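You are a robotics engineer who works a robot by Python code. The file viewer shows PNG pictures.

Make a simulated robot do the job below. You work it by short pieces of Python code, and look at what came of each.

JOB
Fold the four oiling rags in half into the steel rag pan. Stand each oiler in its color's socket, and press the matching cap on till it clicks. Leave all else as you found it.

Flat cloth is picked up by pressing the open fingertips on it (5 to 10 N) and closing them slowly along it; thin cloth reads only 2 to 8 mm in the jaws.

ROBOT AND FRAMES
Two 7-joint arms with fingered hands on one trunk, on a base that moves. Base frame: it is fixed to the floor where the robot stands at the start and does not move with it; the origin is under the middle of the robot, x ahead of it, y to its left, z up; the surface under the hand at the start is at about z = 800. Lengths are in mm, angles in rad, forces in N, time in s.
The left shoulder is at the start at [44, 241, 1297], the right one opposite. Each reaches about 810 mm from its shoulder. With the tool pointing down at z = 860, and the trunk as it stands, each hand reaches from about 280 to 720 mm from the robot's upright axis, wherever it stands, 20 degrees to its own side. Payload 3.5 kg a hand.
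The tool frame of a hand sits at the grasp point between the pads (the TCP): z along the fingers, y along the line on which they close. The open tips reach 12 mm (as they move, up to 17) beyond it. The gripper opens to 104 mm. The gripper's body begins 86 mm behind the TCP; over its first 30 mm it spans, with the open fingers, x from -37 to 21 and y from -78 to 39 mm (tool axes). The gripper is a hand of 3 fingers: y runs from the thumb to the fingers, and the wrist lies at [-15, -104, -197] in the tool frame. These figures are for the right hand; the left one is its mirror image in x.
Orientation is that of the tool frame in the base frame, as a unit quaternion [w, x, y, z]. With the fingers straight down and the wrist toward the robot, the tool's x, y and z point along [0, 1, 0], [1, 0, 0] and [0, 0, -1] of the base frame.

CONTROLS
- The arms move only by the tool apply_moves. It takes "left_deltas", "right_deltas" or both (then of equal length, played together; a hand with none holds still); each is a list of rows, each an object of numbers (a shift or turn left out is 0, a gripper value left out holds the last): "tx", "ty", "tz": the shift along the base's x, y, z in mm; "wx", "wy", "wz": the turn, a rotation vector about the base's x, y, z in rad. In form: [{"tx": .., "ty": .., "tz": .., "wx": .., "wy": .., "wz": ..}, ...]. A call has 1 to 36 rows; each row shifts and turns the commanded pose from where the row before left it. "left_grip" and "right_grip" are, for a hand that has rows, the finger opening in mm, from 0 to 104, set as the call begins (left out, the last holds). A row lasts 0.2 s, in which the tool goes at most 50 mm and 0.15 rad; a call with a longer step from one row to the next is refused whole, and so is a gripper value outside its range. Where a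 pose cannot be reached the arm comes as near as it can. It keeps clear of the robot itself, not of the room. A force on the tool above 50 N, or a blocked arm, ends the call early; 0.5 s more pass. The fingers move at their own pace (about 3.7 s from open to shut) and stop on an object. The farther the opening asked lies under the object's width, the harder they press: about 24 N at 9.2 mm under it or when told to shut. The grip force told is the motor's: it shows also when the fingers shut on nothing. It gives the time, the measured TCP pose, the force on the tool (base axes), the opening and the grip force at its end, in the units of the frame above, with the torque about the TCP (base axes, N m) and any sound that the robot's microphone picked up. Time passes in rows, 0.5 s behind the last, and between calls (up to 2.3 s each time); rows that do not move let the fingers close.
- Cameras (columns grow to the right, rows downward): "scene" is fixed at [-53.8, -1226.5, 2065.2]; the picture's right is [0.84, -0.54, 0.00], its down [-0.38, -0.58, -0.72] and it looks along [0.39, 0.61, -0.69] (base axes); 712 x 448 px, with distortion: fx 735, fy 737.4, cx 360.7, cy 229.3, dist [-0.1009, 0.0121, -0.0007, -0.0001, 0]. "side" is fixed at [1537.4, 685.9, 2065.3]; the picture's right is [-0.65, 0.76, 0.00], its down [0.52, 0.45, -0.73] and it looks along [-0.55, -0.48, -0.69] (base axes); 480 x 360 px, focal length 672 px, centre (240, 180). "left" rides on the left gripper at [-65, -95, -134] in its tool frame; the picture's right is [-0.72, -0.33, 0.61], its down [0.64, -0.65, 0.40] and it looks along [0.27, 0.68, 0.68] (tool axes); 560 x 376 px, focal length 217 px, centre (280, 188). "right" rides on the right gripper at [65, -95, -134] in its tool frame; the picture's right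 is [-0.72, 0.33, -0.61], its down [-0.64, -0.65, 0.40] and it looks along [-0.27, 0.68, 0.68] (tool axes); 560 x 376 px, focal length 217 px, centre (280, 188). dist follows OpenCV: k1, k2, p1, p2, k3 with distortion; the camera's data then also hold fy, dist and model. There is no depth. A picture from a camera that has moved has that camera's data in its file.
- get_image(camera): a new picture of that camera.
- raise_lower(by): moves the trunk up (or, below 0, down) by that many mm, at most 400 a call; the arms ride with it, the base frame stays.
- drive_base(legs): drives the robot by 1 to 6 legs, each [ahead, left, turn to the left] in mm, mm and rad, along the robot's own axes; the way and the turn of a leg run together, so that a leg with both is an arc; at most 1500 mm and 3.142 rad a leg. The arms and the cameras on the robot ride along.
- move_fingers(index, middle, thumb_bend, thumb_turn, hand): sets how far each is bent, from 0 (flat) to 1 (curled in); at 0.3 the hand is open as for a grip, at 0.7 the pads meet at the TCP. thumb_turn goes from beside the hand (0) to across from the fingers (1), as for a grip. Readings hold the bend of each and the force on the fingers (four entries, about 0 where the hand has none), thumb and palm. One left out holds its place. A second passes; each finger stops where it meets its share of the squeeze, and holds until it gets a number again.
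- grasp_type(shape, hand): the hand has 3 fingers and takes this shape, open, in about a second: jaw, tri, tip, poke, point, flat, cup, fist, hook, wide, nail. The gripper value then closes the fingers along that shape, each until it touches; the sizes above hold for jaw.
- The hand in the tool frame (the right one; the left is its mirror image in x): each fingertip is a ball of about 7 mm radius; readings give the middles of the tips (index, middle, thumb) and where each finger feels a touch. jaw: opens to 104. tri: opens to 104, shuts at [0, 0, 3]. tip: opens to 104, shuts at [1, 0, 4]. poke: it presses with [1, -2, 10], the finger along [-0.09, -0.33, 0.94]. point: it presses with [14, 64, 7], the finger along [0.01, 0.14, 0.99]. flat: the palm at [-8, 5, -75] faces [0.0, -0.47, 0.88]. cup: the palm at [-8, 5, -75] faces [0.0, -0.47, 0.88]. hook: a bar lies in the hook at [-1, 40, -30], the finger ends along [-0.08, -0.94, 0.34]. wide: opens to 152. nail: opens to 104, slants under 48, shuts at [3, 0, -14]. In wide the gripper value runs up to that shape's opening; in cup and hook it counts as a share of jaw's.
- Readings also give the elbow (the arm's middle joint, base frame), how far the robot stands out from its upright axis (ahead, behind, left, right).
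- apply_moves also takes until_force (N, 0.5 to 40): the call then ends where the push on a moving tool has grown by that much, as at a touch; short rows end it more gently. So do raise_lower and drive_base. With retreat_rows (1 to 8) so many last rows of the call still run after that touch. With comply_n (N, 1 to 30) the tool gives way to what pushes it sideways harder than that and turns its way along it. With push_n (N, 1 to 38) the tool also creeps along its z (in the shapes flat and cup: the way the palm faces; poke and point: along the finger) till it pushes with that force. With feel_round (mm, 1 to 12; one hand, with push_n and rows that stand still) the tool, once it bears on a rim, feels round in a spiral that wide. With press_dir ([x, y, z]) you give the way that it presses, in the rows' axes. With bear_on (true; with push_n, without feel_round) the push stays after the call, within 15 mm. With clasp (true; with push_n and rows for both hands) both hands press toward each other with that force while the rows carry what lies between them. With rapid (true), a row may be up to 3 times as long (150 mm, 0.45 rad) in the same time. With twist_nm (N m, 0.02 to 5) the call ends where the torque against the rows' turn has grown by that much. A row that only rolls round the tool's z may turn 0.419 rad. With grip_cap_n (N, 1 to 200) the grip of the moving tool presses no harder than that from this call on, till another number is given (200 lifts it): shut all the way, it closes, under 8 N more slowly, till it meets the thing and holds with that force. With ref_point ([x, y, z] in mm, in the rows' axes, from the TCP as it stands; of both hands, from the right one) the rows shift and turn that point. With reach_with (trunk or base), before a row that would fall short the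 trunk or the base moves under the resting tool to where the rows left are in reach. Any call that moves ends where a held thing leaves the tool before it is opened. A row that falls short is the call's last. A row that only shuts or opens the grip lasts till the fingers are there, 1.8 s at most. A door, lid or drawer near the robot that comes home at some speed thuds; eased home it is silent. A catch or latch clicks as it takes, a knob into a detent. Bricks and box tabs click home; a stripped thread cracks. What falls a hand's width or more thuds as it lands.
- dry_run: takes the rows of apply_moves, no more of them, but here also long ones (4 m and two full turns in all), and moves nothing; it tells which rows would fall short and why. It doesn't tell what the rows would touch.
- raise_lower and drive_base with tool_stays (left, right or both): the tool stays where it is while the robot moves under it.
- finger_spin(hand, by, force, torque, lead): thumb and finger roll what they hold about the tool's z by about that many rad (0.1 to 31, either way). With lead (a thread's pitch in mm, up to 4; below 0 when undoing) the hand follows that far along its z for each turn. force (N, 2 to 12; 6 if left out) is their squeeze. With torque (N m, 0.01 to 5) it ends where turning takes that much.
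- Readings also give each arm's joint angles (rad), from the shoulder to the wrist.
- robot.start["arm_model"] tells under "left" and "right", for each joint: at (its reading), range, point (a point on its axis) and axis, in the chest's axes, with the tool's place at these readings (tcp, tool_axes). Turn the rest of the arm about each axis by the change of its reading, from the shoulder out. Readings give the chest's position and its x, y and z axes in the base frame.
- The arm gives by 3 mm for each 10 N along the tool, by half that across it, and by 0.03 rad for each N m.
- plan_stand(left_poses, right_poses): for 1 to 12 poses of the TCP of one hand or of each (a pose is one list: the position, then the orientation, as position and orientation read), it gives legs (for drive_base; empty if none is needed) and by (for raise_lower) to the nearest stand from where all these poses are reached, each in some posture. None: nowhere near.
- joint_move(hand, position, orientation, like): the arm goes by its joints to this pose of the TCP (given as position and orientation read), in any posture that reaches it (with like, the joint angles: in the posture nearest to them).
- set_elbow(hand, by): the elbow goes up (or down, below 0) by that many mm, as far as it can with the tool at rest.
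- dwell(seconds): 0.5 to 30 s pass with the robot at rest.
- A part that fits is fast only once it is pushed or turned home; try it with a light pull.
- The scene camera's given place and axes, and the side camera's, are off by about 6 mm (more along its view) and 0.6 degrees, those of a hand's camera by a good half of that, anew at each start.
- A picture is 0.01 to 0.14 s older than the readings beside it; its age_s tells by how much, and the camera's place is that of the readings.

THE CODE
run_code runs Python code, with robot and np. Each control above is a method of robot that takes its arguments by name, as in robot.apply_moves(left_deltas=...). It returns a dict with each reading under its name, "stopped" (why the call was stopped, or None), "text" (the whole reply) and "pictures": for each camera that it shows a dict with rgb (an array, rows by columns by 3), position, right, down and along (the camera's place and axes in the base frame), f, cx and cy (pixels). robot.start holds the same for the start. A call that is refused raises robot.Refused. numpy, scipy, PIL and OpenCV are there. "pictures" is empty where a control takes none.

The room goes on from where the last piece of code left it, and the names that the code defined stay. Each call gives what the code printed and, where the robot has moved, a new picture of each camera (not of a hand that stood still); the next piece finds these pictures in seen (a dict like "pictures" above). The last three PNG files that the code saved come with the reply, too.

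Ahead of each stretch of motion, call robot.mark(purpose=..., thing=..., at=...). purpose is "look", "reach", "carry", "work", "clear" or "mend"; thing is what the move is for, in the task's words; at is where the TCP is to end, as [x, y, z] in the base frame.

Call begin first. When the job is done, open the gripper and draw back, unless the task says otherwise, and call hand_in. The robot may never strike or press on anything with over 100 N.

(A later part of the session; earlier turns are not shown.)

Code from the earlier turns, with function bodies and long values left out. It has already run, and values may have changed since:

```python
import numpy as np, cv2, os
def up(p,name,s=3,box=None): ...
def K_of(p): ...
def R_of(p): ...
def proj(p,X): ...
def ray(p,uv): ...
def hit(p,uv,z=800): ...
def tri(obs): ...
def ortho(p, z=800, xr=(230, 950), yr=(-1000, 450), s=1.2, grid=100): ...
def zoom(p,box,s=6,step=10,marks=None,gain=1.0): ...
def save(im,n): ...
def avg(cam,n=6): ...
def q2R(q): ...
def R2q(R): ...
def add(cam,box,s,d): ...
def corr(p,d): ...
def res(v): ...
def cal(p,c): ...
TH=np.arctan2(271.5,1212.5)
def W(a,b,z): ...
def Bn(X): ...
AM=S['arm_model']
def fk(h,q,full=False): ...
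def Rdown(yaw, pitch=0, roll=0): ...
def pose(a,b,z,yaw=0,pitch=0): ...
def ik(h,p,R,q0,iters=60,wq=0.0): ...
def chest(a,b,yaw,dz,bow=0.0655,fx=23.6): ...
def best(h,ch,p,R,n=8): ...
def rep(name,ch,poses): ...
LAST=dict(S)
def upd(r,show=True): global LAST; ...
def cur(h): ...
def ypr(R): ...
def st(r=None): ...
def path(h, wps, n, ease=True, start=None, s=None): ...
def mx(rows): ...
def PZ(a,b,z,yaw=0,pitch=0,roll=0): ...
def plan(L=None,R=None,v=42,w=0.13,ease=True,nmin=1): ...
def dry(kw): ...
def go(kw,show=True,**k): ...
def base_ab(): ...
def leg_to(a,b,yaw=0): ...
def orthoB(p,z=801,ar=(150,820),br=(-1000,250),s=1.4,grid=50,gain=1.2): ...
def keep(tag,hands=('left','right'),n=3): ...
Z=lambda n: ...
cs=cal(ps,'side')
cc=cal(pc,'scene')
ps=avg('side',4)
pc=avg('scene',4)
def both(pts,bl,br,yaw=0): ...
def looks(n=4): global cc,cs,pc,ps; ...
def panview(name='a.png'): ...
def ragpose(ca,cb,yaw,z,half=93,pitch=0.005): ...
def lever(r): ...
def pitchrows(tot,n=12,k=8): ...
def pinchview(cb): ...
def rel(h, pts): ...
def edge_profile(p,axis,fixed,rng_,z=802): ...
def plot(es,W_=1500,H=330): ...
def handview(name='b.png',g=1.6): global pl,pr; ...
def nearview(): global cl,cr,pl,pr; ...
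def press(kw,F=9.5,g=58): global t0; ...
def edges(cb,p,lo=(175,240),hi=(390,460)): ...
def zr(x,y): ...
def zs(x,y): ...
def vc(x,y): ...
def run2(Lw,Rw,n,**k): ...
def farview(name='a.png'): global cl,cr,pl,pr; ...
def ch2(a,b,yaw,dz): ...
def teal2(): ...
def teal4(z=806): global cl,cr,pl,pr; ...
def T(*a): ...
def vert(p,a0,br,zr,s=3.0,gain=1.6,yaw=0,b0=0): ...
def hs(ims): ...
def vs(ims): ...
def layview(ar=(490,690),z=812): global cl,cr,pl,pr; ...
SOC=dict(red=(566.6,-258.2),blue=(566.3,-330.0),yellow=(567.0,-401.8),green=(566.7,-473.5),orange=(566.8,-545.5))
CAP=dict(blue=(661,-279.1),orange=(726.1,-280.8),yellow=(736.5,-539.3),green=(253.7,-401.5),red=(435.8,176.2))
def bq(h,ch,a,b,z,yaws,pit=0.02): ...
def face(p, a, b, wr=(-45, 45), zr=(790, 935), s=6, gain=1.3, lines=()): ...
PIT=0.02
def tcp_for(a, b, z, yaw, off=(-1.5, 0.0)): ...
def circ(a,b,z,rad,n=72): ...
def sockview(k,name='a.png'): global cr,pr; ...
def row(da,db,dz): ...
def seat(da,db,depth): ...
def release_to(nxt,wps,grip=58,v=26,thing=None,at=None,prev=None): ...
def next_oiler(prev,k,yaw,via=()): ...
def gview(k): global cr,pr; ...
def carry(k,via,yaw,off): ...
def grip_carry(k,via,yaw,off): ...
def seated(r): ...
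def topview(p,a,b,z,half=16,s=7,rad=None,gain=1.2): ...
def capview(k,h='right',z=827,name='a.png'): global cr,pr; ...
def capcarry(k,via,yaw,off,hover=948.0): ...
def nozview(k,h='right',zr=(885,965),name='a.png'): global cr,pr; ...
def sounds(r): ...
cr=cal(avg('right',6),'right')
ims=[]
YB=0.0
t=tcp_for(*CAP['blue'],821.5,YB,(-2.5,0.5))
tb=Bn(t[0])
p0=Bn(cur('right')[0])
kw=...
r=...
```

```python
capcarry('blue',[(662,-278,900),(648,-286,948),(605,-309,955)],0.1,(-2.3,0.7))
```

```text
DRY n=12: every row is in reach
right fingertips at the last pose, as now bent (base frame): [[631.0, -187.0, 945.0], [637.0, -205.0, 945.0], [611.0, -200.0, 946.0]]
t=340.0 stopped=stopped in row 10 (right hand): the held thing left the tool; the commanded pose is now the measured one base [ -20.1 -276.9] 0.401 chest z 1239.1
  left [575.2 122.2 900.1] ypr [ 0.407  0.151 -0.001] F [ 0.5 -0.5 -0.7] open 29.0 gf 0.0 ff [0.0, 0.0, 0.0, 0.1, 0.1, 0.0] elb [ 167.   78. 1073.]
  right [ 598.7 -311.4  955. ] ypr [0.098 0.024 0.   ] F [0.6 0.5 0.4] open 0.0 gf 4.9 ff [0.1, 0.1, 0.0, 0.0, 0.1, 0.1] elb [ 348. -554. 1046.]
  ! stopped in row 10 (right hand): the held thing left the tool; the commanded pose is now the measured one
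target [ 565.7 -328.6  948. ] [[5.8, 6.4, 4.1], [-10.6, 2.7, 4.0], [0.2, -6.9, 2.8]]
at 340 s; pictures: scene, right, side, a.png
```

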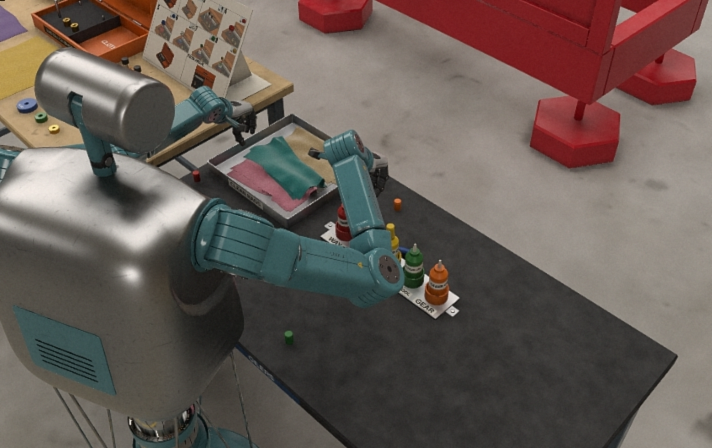

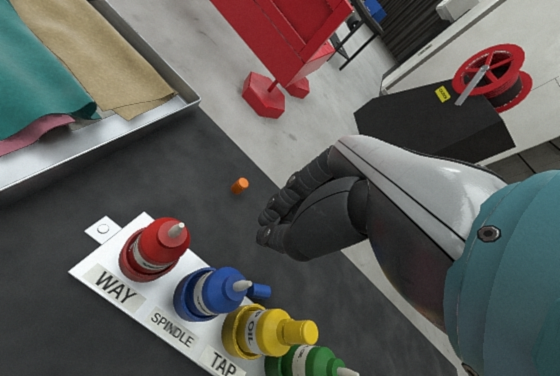

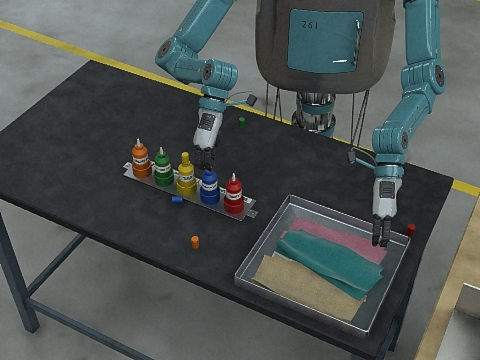

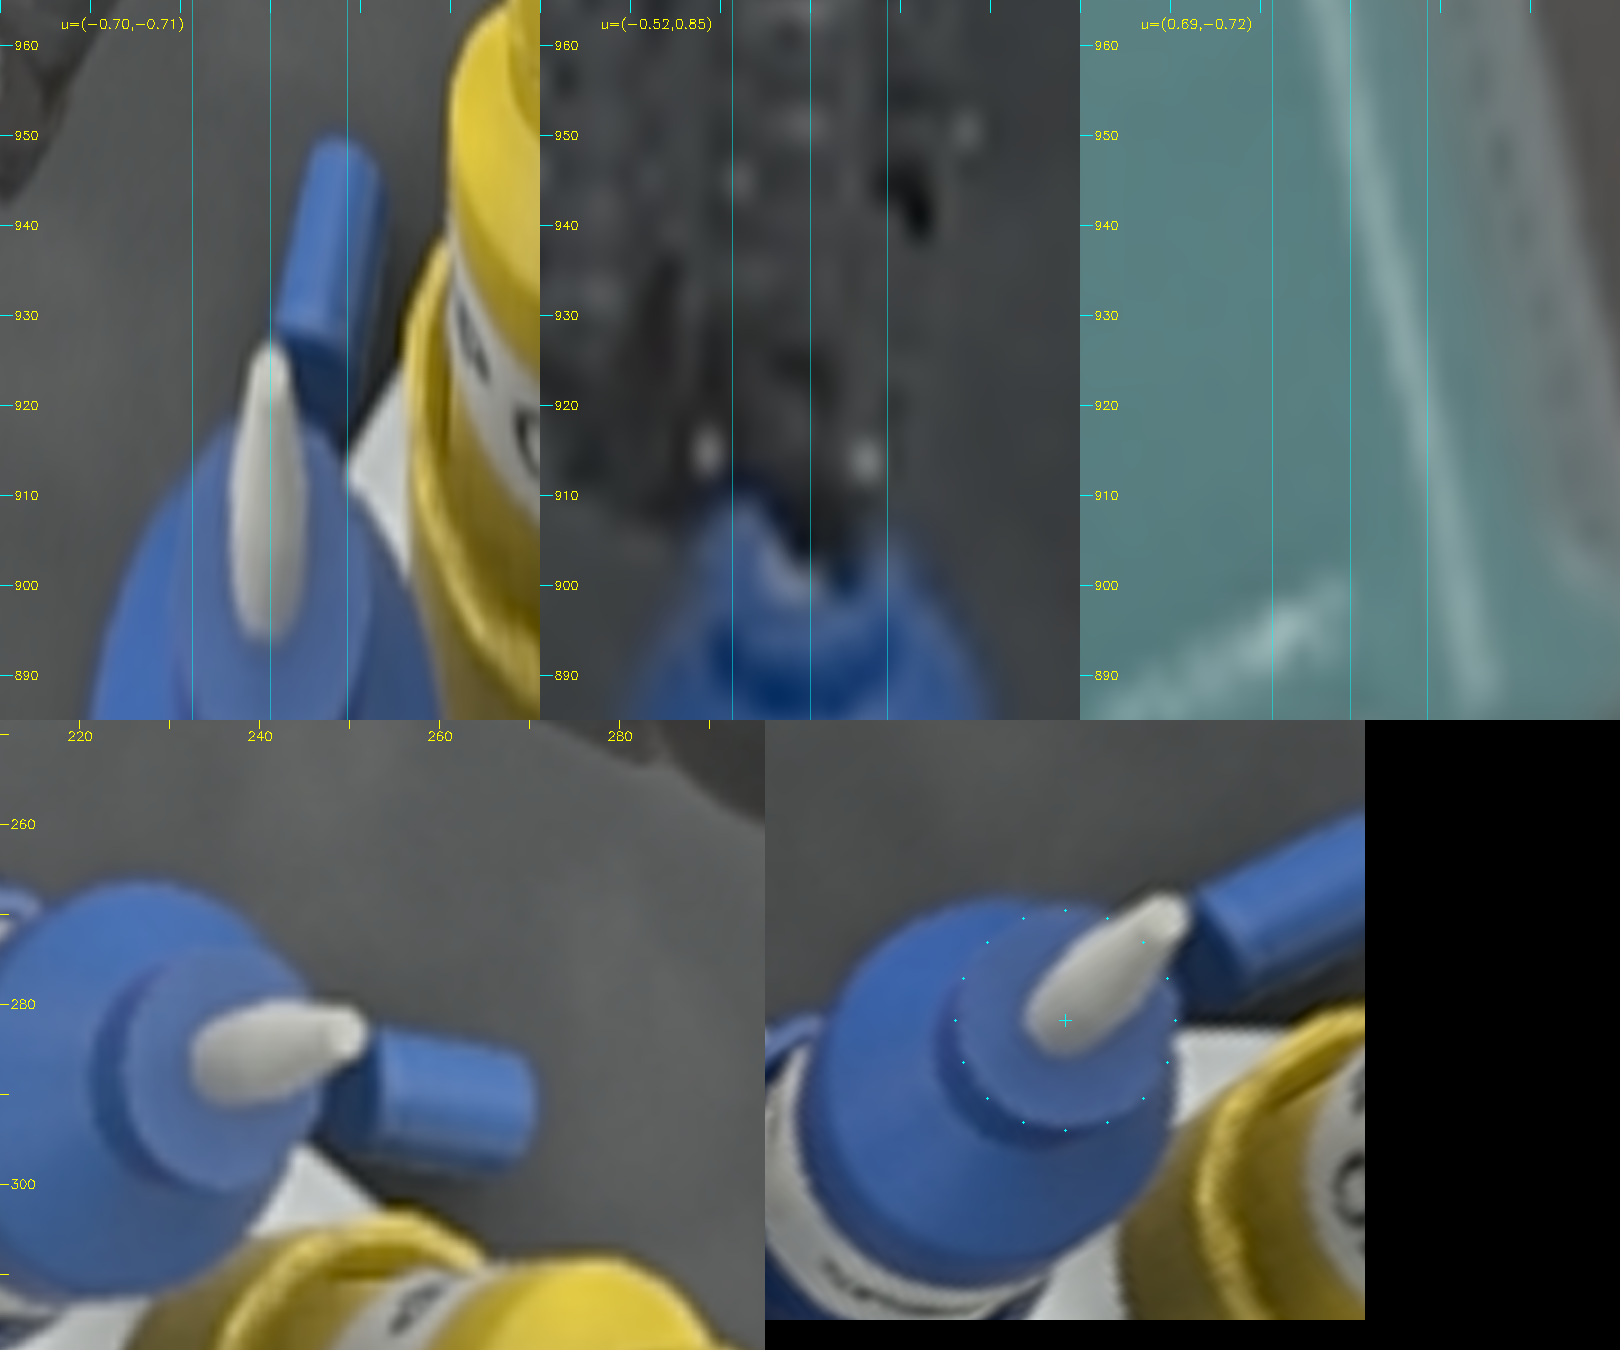

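```python
looks(12); pr=avg('right',10); cr=cal(pr,'right')
ims=[orthoB(p,z=808.8,ar=(570,680),br=(-450,-330),s=6,grid=10,gain=1.5) for p in (cr,cs,cc)]
save(hs(ims),'a.png')
uvs=proj(cs,W(620,-390,809))[0]; uvr=proj(cr,W(620,-390,809))[0]; uvc=proj(cc,W(620,-390,809))[0]; print(uvs,uvr,uvc)
save(hs([zoom(ps,(160,185,196,213),18,gain=1.6),zoom(pr,(240,275,280,305),16,gain=1.6),zoom(pc,(388,235,420,263),16,gain=1.6)]),'b.png')
print(SOC)
```

```text
[180.51143483 201.90589253] [255.3631862  286.08004165] [401.08358842 248.94896781]
{'red': (566.6, -258.2), 'blue': (566.3, -330.0), 'yellow': (567.0, -401.8), 'green': (566.7, -473.5), 'orange': (566.8, -545.5)}
at 340 s; pictures: b.png
```

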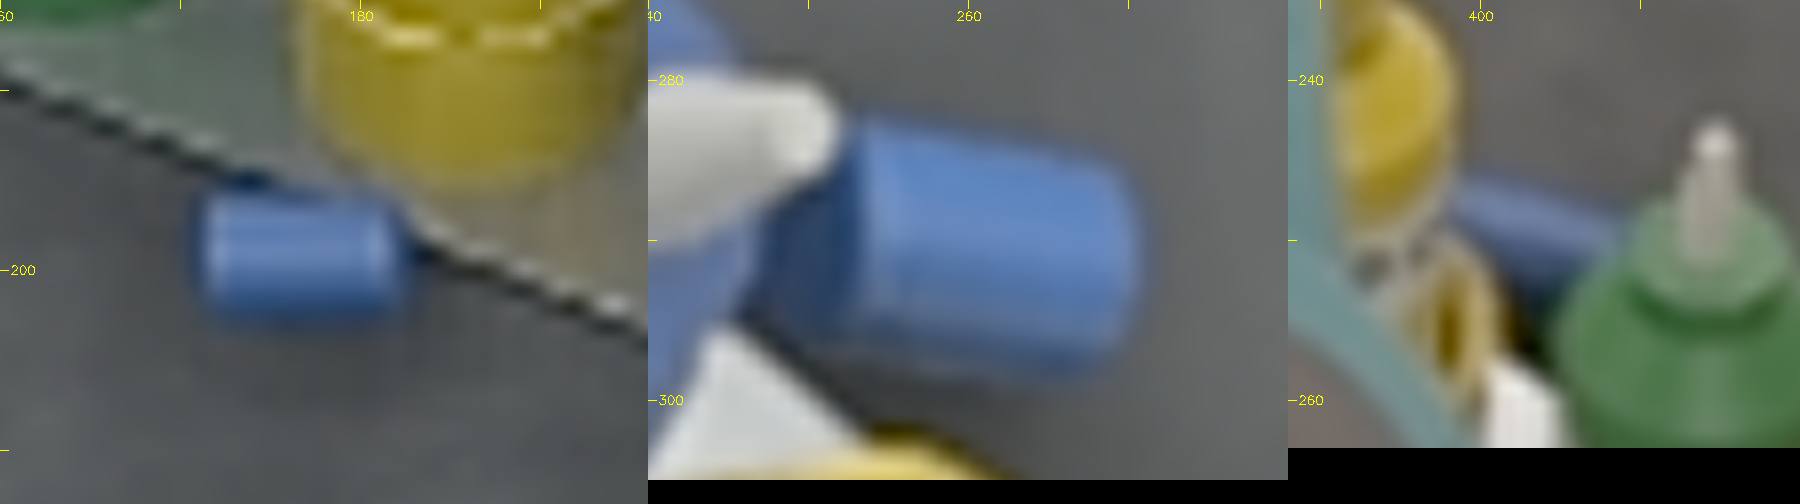

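```python
ims=[orthoB(p,z=808.8,ar=(570,660),br=(-445,-355),s=6.5,grid=10,gain=1.5) for p in (cr,cs,cc)]
save(hs(ims),'a.png')
ims=[orthoB(p,z=803,ar=(500,760),br=(-600,-230),s=2.4,grid=20,gain=1.5) for p in (cr,cs)]
save(hs(ims),'b.png')
```

```text
at 340 s; pictures: a.png, b.png
```

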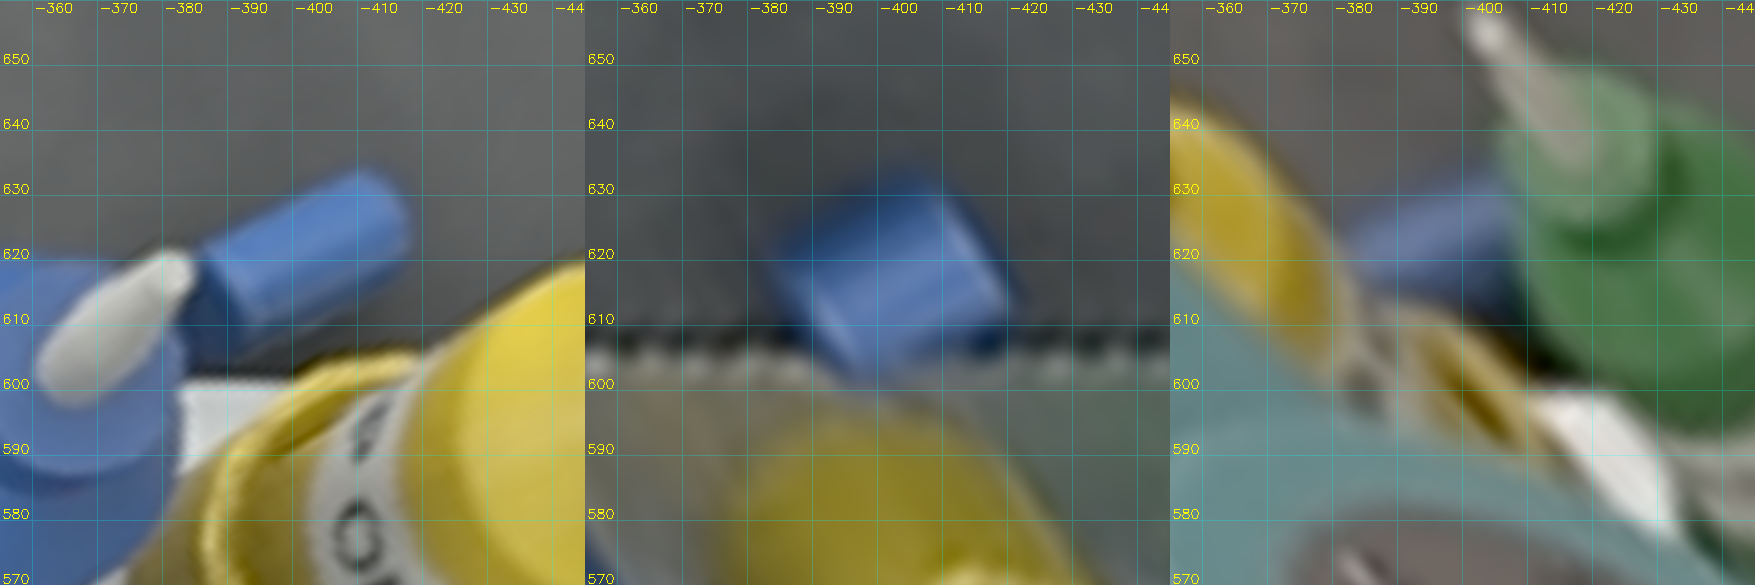

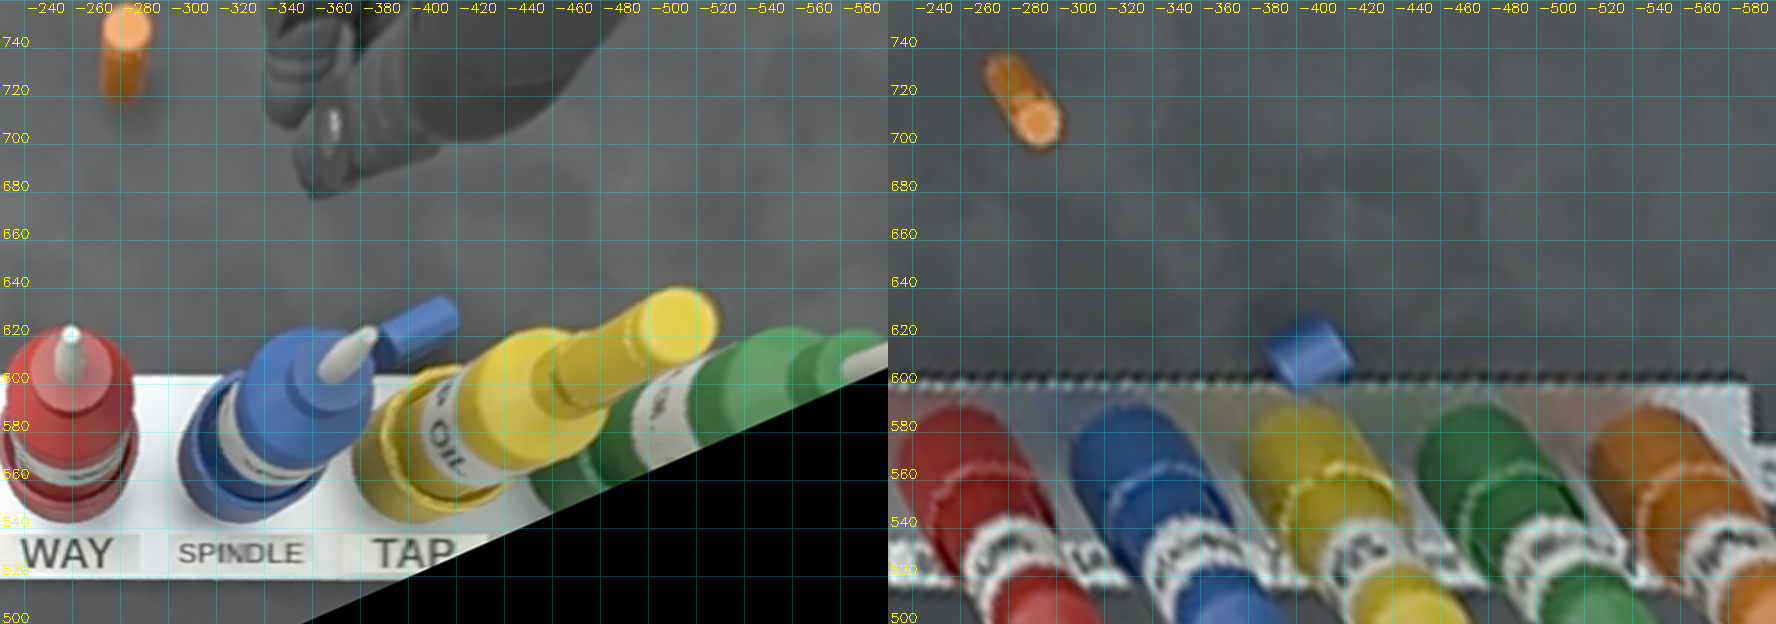

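```python
print(AM['right']['range']); print(LAST['right_joint angles'],LAST['stands out'])
CB=(617.0,-401.0); Y1=2.04
t=tcp_for(*CB,818,Y1,(0,0)); tb=Bn(t[0])
kw=plan(R=[PZ(615,-360,965,1.0,PIT),PZ(tb[0]+5,tb[1]-3,950,Y1-0.1,PIT),PZ(tb[0],tb[1],900,Y1,PIT),t],v=30); d=dry(kw)
```

```text
[[-1.15192, 2.96706], [-0.40143, 2.56563], [-2.56563, 2.56563], [0.03491, 2.51327], [-2.86234, 2.86234], [-2.00713, 2.00713], [-3.00197, 3.00197]]
[0.738, 0.613, -0.545, 1.834, 0.353, -1.592, 0.846] [760.0, 240.0, 330.0, 480.0]
DRY n=31: right hand would fall short: row 29, 30, 31 (row 29: the arm is stretched; short by 9.0 mm and 0.0 rad; the last pose is in reach with the trunk moved by -100.0 mm; with reach_with the robot looks for a place from which the rows are in reach)
right fingertips at the last pose, as now bent (base frame): [[681.0, -255.0, 814.0], [696.0, -247.0, 814.0], [694.0, -261.0, 815.0]]
at 340 s; pictures: scene, side
```

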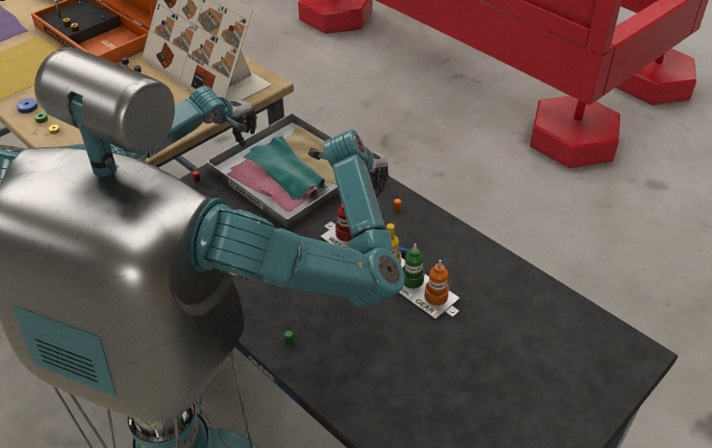

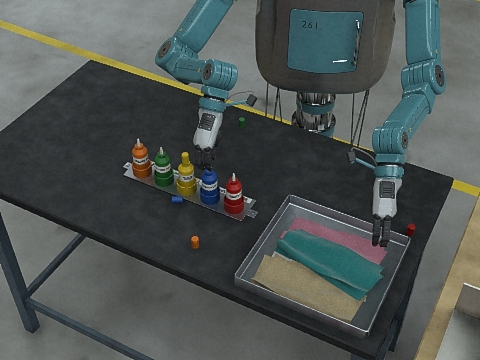

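```python
def Rtilt(beta,gam,s):
    # tool z has bearing beta (bench), gam below horizontal; s=+1: tool x up, s=-1: tool x down
    h=np.array([np.cos(TH+beta),np.sin(TH+beta),0]); up=np.array([0,0,1.])
    z=h*np.cos(gam)-up*np.sin(gam); x=s*(up*np.cos(gam)+h*np.sin(gam)); y=np.cross(z,x)
    return np.stack([x,y,z],1)
def bestq(h,ch,p,R):
    cp,cr_=ch; pl=cr_.T@(p-cp); Rl=cr_.T@R
    lo,hi=np.array(AM[h]['range']).T; out=[]
    for ab in (0.1,0.5,0.9,1.3):
      for q5,q6 in ((0.5,-1.2),(-1.0,-0.8),(1.5,-0.6)):
        q,e=ik(h,pl,Rl,np.array([0.4,ab,-0.2,1.6,q5,q6,0.5]))
        if e<2e-3:
            el=cp+cr_@fk(h,q,True)[2][3]
            out.append((np.min(np.minimum(q-lo,hi-q)),q,Bn(el)))
    if not out: return None
    out=[o for o in out if o[2][2]>930] or out
    out.sort(key=lambda t:-t[0]); return out[0]
def show(r): return '--' if r is None else '%.2f q=%s el=%s'%(r[0],r[1].round(1),r[2].round())
print(LAST['chest position'],Bn(ch2(-20,-277,0.4,-60)[0]),Bn(LAST['chest position']))
for stand in [(-20,-277,0.4,-60),(-20,-277,0.4,-110),(-20,-277,0.4,-150),(0,-277,0.55,-60),(0,-277,0.55,-100)]:
    ch=ch2(*stand); print(stand,'P1',show(bestq('right',ch,W(617,-401,818),Rdown(TH+2.04,0.02))))
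ch=ch2(-20,-277,0.4,-110)
for s in (1,-1):
  for gam in (0,0.3,0.52):
    for beta in (-0.3,0,0.3):
        print(s,gam,beta,show(bestq('right',ch,W(566,-331,925),Rtilt(beta,gam,s))))
```

```text
[70.6, -251.4, 1239.1] [  14.89505366 -262.24660795 1238.3       ] [  13.96140866 -260.75160415 1239.1       ]
(-20, -277, 0.4, -60) P1 --
(-20, -277, 0.4, -110) P1 0.48 q=[ 1.2  0.7 -1.   0.7  1.8 -1.5 -1.8] el=[ 412. -543. 1077.]
(-20, -277, 0.4, -150) P1 0.44 q=[ 1.2  0.8 -0.9  0.9  1.8 -1.6 -1.7] el=[ 414. -576. 1040.]
(0, -277, 0.55, -60) P1 0.63 q=[ 0.9  0.9 -0.9  0.8  1.9 -1.4 -1.8] el=[ 426. -563. 1107.]
(0, -277, 0.55, -100) P1 0.58 q=[ 0.9  1.  -0.8  1.1  1.9 -1.4 -1.7] el=[ 424. -587. 1077.]
1 0 -0.3 0.00 q=[ 0.4 -0.4 -0.1  1.4  1.2  1.5 -0.1] el=[ 175. -326.  922.]
1 0 0 0.04 q=[ 0.2 -0.1 -0.4  1.7 -1.6 -1.4  3. ] el=[ 171. -423.  888.]
1 0 0.3 0.10 q=[-0.  -0.2 -0.1  1.9 -1.6 -0.8  2.9] el=[ 103. -425.  888.]
1 0.3 -0.3 0.17 q=[ 0.4 -0.2 -0.3  1.5 -1.5 -1.7  2.7] el=[ 208. -357.  914.]
1 0.3 0 0.36 q=[ 0.3 -0.  -0.4  1.8 -1.3 -1.6  2.6] el=[ 189. -422.  891.]
1 0.3 0.3 0.48 q=[ 0.2  0.2 -0.5  2.  -1.  -1.4  2.5] el=[ 192. -504.  889.]
1 0.52 -0.3 0.01 q=[ 0.5 -0.4 -0.1  1.6 -1.5 -1.7  2.4] el=[ 197. -318.  931.]
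1 0.52 0 0.29 q=[ 0.3 -0.1 -0.3  1.9 -1.2 -1.7  2.3] el=[ 198. -399.  897.]
1 0.52 0.3 0.43 q=[ 0.2  0.1 -0.4  2.1 -0.9 -1.5  2.2] el=[ 190. -465.  887.]
-1 0 -0.3 0.40 q=[ 0.1  0.7 -0.6  2.1 -1.  -0.8 -0.1] el=[ 222. -623.  937.]
-1 0 0 0.41 q=[-0.1  0.7 -0.3  2.1 -0.8 -0.3 -0.2] el=[ 194. -653.  950.]
-1 0 0.3 0.53 q=[-0.1  0.8 -0.2  2.  -0.5  0.1 -0.4] el=[ 205. -678.  975.]
-1 0.3 -0.3 0.27 q=[ 0.2  0.7 -0.5  2.2 -0.4 -0.9 -0.4] el=[ 236. -621.  941.]
-1 0.3 0 0.29 q=[ 0.1  1.  -0.5  2.2 -0.2 -0.6 -0.3] el=[ 256. -685. 1006.]
-1 0.3 0.3 0.42 q=[ 0.2  1.2 -0.6  2.1 -0.3 -0.1 -0. ] el=[ 277. -714. 1070.]
-1 0.52 -0.3 0.24 q=[ 0.4  0.9 -0.6  2.3 -0.1 -1.1 -0.2] el=[ 290. -643.  988.]
-1 0.52 0 0.27 q=[ 0.4  1.1 -0.7  2.2  0.1 -0.7 -0.2] el=[ 298. -694. 1056.]
-1 0.52 0.3 0.40 q=[ 0.8  1.4 -1.1  2.1  0.4 -0.2 -0.4] el=[ 311. -712. 1122.]
at 340 s; pictures: none, as the robot has not moved
```

```python
ch=ch2(-20,-277,0.4,-110)
for (a,b) in [(440,-400),(450,-330),(660,-420)]:
    for y in (0.0,0.3,1.0,1.7,2.04,2.6):
        print((a,b),y,show(bestq('right',ch,W(a,b,815),Rdown(TH+y,0.02))))
for nm,(a,b,z),ys in [('opick',(727,-281,821),(0,0.4,0.8)),('oplace',(568,-547,945),(0,0.4,0.8,1.3)),('bpress',(566,-331,942),(0.2,1.0,1.7))]:
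    for y in ys: print(nm,y,show(bestq('right',ch,W(a,b,z),Rdown(TH+y,0.02))))
```

```text
(440, -400) 0.0 0.12 q=[ 0.1  1.  -0.6  2.4  0.1 -1.5  1.3] el=[ 253. -684. 1003.]
(440, -400) 0.3 0.13 q=[ 0.   1.1 -0.5  2.4  0.2 -1.2  1.1] el=[ 252. -710. 1038.]
(440, -400) 1.0 0.30 q=[ 0.1  1.4 -0.6  2.2  0.8 -0.6  0.3] el=[ 274. -731. 1111.]
(440, -400) 1.7 0.57 q=[ 0.3  1.2 -0.6  1.9  1.7 -0.9 -1. ] el=[ 290. -710. 1077.]
(440, -400) 2.04 0.71 q=[ 0.5  1.1 -0.7  1.8  1.8 -1.2 -1.3] el=[ 310. -687. 1059.]
(440, -400) 2.6 0.46 q=[ 0.8  1.  -1.   1.6  1.8 -1.5 -1.7] el=[ 352. -644. 1058.]
(450, -330) 0.0 0.24 q=[ 0.2  0.6 -0.6  2.3 -0.  -1.7  1.1] el=[ 247. -597.  932.]
(450, -330) 0.3 0.22 q=[ 0.3  0.9 -0.7  2.3  0.2 -1.4  1.1] el=[ 279. -645.  981.]
(450, -330) 1.0 0.34 q=[ 0.3  1.  -0.6  2.2  0.8 -0.9  0.3] el=[ 284. -682. 1024.]
(450, -330) 1.7 0.61 q=[ 0.6  1.  -0.7  1.9  1.5 -1.  -0.8] el=[ 318. -663. 1035.]
(450, -330) 2.04 0.76 q=[ 0.7  1.  -0.9  1.8  1.7 -1.2 -1.2] el=[ 343. -641. 1041.]
(450, -330) 2.6 0.48 q=[ 1.   0.8 -1.   1.5  1.8 -1.5 -1.6] el=[ 379. -591. 1045.]
(660, -420) 0.0 0.86 q=[ 0.7  0.9 -0.7  1.6  0.5 -1.2  0.9] el=[ 343. -622. 1020.]
(660, -420) 0.3 0.98 q=[ 0.7  0.9 -0.7  1.5  0.7 -1.   0.6] el=[ 340. -637. 1032.]
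(660, -420) 1.0 1.03 q=[ 0.8  0.9 -0.6  1.2  1.4 -1.  -0.7] el=[ 355. -622. 1037.]
(660, -420) 1.7 0.36 q=[ 1.2  0.6 -0.6  0.4  1.5 -1.5 -1.7] el=[ 417. -520. 1076.]
(660, -420) 2.04 --
(660, -420) 2.6 --
opick 0 0.81 q=[ 1.1  0.4 -0.8  1.   0.4 -1.1  0.9] el=[ 400. -470. 1033.]
opick 0.4 0.90 q=[ 1.1  0.5 -0.8  1.   0.7 -0.9  0.4] el=[ 403. -494. 1039.]
opick 0.8 0.73 q=[ 1.1  0.5 -0.7  0.8  1.1 -0.9 -0.4] el=[ 408. -482. 1047.]
oplace 0 0.40 q=[ 0.1  1.9 -0.4  2.1  0.9 -0.7  1.3] el=[ 277. -726. 1275.]
oplace 0.4 0.52 q=[ 0.2  2.  -0.5  2.   1.3 -0.4  0.6] el=[ 269. -725. 1286.]
oplace 0.8 0.70 q=[-0.4  1.3  0.5  1.8  1.6 -1.  -0.3] el=[ 247. -746. 1121.]
oplace 1.3 0.77 q=[ 0.2  1.4 -0.   1.5  1.9 -1.2 -1. ] el=[ 284. -731. 1131.]
bpress 0.2 0.42 q=[ 0.9  0.9 -0.7  2.1  0.6 -1.6  1. ] el=[ 367. -614. 1047.]
bpress 1.0 0.62 q=[ 0.8  1.  -0.6  1.9  1.2 -1.2  0. ] el=[ 356. -646. 1067.]
bpress 1.7 0.57 q=[ 1.   0.9 -0.6  1.5  1.6 -1.4 -0.9] el=[ 383. -607. 1070.]
at 340 s; pictures: none, as the robot has not moved
```

```python
t=tcp_for(*CB,818,Y1,(0,0)); tb=Bn(t[0])
robot.mark(purpose='mend',thing='blue cap (fallen on its side)',at=list(t[0]))
kw=plan(R=[PZ(tb[0]+3,tb[1]-1,955,Y1,PIT)],v=30,w=0.14); d=dry(kw)
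if 'every row' in d['text']:
    r=go(kw,right_grip=44); print(r['right_fingertips'],r['right_joint angles'])
    r=upd(robot.raise_lower(by=-50,tool_stays='left'))
    looks(10); pr=avg('right',10); cr=cal(pr,'right')
    ims=[orthoB(p,z=808.8,ar=(570,660),br=(-445,-355),s=6.5,grid=10,gain=1.5) for p in (cr,cs)]
    uv=proj(cr,W(*CB,809))[0]
    save(hs(ims+[zoom(pr,(uv[0]-22,uv[1]-22,uv[0]+22,uv[1]+22),13,gain=1.7)]),'a.png')
```

```text
DRY n=16: every row is in reach
right fingertips at the last pose, as now bent (base frame): [[684.0, -256.0, 951.0], [699.0, -247.0, 951.0], [697.0, -262.0, 952.0]]
t=343.9 stopped=None base [ -20.1 -276.9] 0.401 chest z 1239.1
  left [575.3 122.  900. ] ypr [ 0.407  0.151 -0.001] F [ 0.8 -0.6 -0.7] open 29.0 gf 0.0 ff [0.0, 0.1, 0.1, 0.0, 0.1, 0.0] elb [ 167.   77. 1073.]
  right [ 619.4 -402.3  955.3] ypr [2.038e+00 2.200e-02 1.000e-03] F [0.4 0.6 0. ] open 42.6 gf 0.1 ff [0.0, 0.0, 0.1, 0.0, 0.0, 0.1] elb [ 407. -541. 1141.]
[[5.5, 28.5, 4.4], [-10.5, 29.1, 3.8], [0.1, -30.3, 2.2]] [1.183, 0.66, -0.606, 0.737, 1.503, -1.785, -1.676]
t=345.4 stopped=None base [ -20.1 -276.9] 0.401 chest z 1188.8
  left [575.  122.1 901.2] ypr [ 0.41   0.154 -0.003] F [ 0.2 -0.4 -1.1] open 29.0 gf 0.1 ff [0.1, 0.0, 0.0, 0.1, 0.1, 0.0] elb [ 173.   97. 1022.]
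  right [ 620.5 -402.3  905.1] ypr [2.036e+00 2.000e-02 1.000e-03] F [0.1 0.5 1. ] open 42.6 gf 0.0 ff [0.0, 0.1, 0.0, 0.0, 0.0, 0.1] elb [ 409. -534. 1063.]
at 345 s; pictures: scene, right, side, a.png
```

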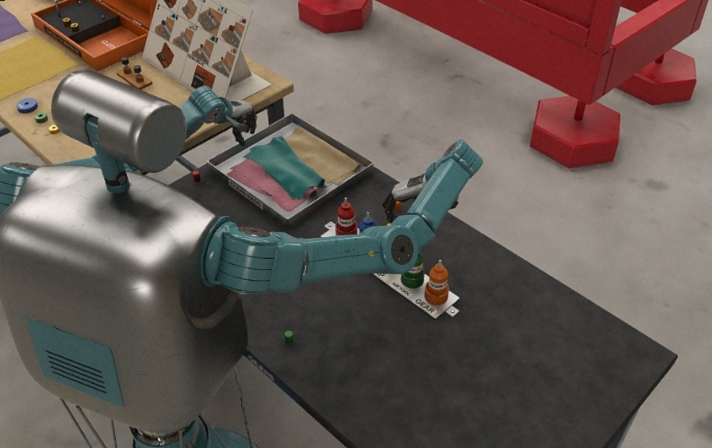

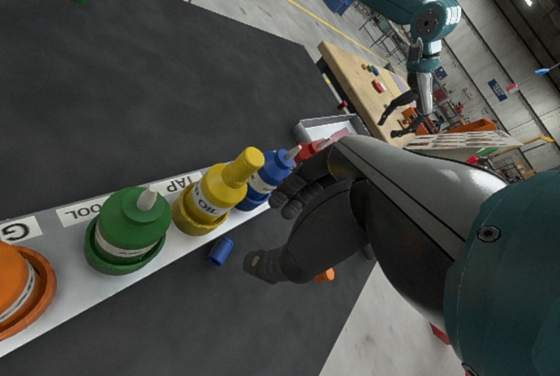

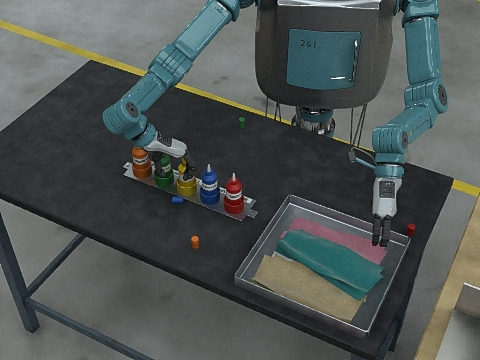

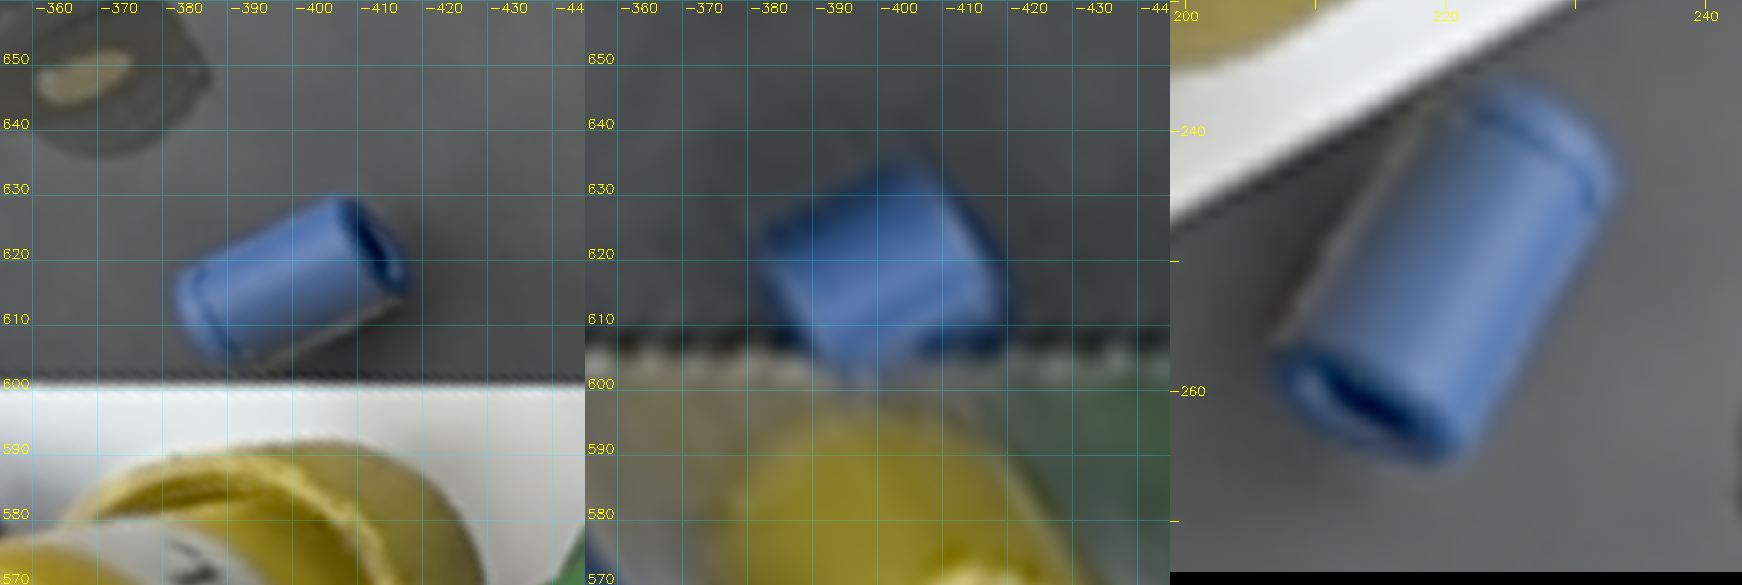

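```python
CB=(616.5,-399.7); Y1=2.02
def tcp2(a,b,z,yaw,off,pit):
    x=np.array([-np.sin(yaw),np.cos(yaw)]); y=np.array([np.cos(yaw),np.sin(yaw)])
    p=np.array([a,b])-off[0]*x-off[1]*y
    return PZ(p[0],p[1],z,yaw,pit)
t=tcp2(*CB,815.8,Y1,(-1.0,-0.5),0.12); tb=Bn(t[0]); print(tb)
kw=plan(R=[PZ(tb[0]+1,tb[1],842,Y1,0.12)],v=18); d=dry(kw)
r=go(kw)
looks(6); pr=avg('right',8); cr=cal(pr,'right')
ims=[orthoB(p,z=808.8,ar=(570,660),br=(-445,-355),s=6.5,grid=10,gain=1.5) for p in (cr,cs)]
save(hs(ims+[zoom(ps,(100,110,230,220),5,gain=1.4)]),'a.png')
```

```text
[ 615.38208264 -399.68385175  815.8       ]
DRY n=6: every row is in reach
right fingertips at the last pose, as now bent (base frame): [[665.0, -236.0, 841.0], [679.0, -225.0, 841.0], [707.0, -278.0, 835.0]]
t=347.1 stopped=None base [ -20.1 -276.9] 0.401 chest z 1188.8
  left [575.1 122.  900.2] ypr [ 0.407  0.151 -0.001] F [ 0.4 -0.3 -0.8] open 29.0 gf 0.0 ff [0.0, 0.0, 0.0, 0.0, 0.0, 0.0] elb [ 173.   97. 1022.]
  right [ 616.2 -399.7  841.8] ypr [ 2.026e+00  1.180e-01 -1.000e-03] F [-0.1  0.4  1.5] open 42.6 gf 0.0 ff [0.1, 0.0, 0.1, 0.0, 0.0, 0.0] elb [ 408. -522. 1054.]
at 347 s; pictures: scene, right, side, a.png
```

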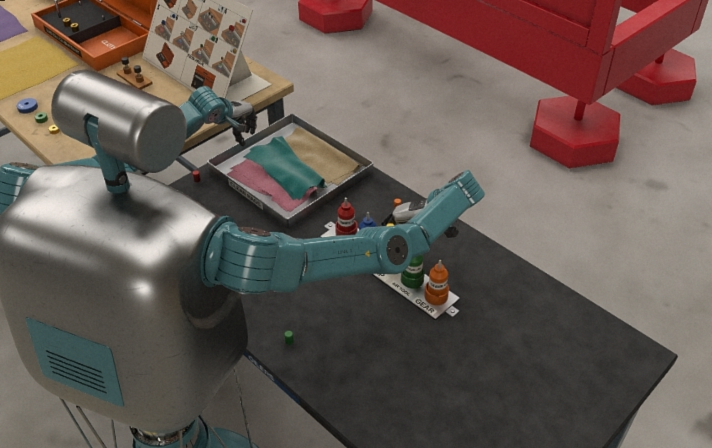

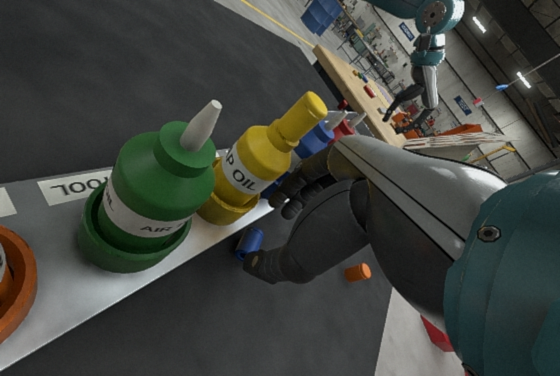

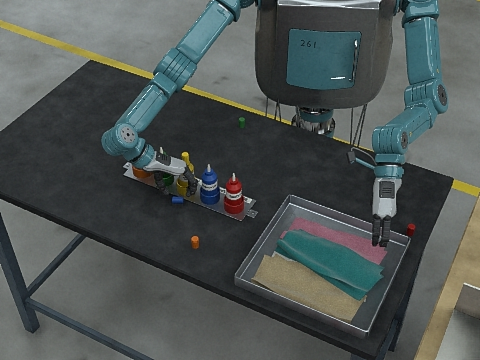

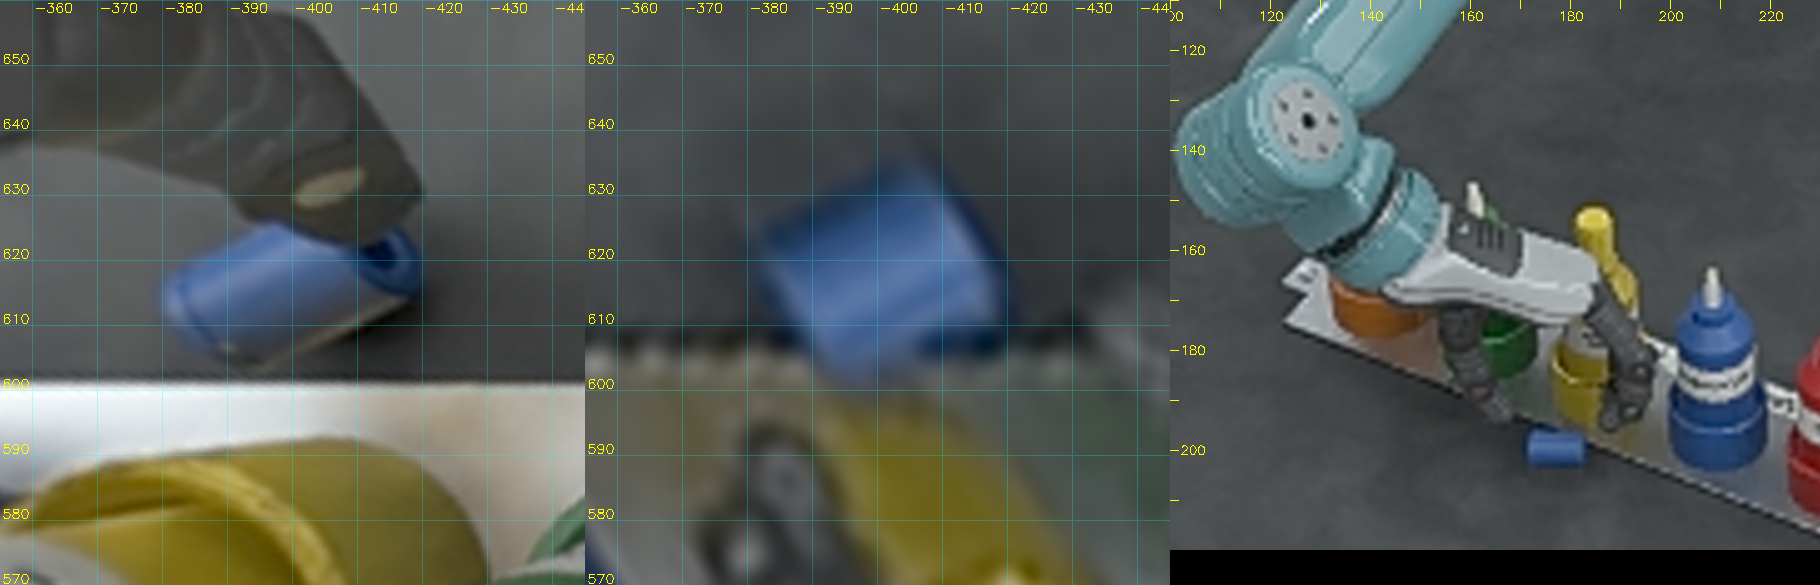

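```python
print('cam',Bn(cr['position']).round())
r=go(plan(R=[t],v=7),until_force=3)
if not r['stopped']:
    r=go(dict(right_deltas=Z(4)),right_grip=0,grip_cap_n=5); print(r['right_fingertips'],r.get('right_touch'))
looks(6); pr=avg('right',8); cr=cal(pr,'right')
uv=proj(cr,W(*CB,809))[0]
save(hs([orthoB(cs,z=808.8,ar=(570,660),br=(-445,-355),s=6.5,grid=10,gain=1.5),zoom(pr,(uv[0]-40,uv[1]-40,uv[0]+40,uv[1]+40),8,gain=1.7),zoom(ps,(150,170,210,220),10,gain=1.4)]),'a.png')
```

```text
cam [ 607. -529.  965.]
t=348.8 stopped=None base [ -20.1 -276.9] 0.401 chest z 1188.8
  left [575.1 122.  900.1] ypr [ 0.407  0.151 -0.001] F [ 0.7 -0.6 -0.6] open 29.0 gf 0.0 ff [0.0, 0.0, 0.0, 0.0, 0.0, 0.0] elb [ 173.   96. 1022.]
  right [ 615.4 -399.5  816.1] ypr [ 2.02   0.116 -0.   ] F [0.  0.2 1.2] open 42.6 gf 0.1 ff [0.1, 0.1, 0.1, 0.0, 0.5, 0.0] elb [ 409. -513. 1054.]
  ! right_touch: [-, -, [4.0, -33.8, 12.4]]
t=350.8 stopped=None base [ -20.1 -276.9] 0.401 chest z 1188.8
  left [575.1 122.  900.1] ypr [ 0.407  0.151 -0.001] F [ 0.6 -0.3 -0.2] open 29.0 gf 0.1 ff [0.0, 0.1, 0.0, 0.0, 0.1, 0.1] elb [ 173.   97. 1022.]
  right [ 615.4 -399.4  816.3] ypr [ 2.018e+00  1.180e-01 -1.000e-03] F [0.4 0.4 1.8] open 20.8 gf 3.6 ff [3.7, 0.8, 0.0, 0.1, 4.3, 0.0] elb [ 410. -513. 1054.]
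  ! right_touch: [[5.2, 14.5, 6.8], [-9.1, 11.6, 3.9], [1.0, -14.9, 2.0]]
[[6.2, 17.1, 3.8], [-11.3, 18.3, 4.0], [-0.4, -18.6, 3.6]] [[5.2, 14.5, 6.8], [-9.1, 11.6, 3.9], [1.0, -14.9, 2.0]]
at 351 s; pictures: scene, right, side, a.png
```

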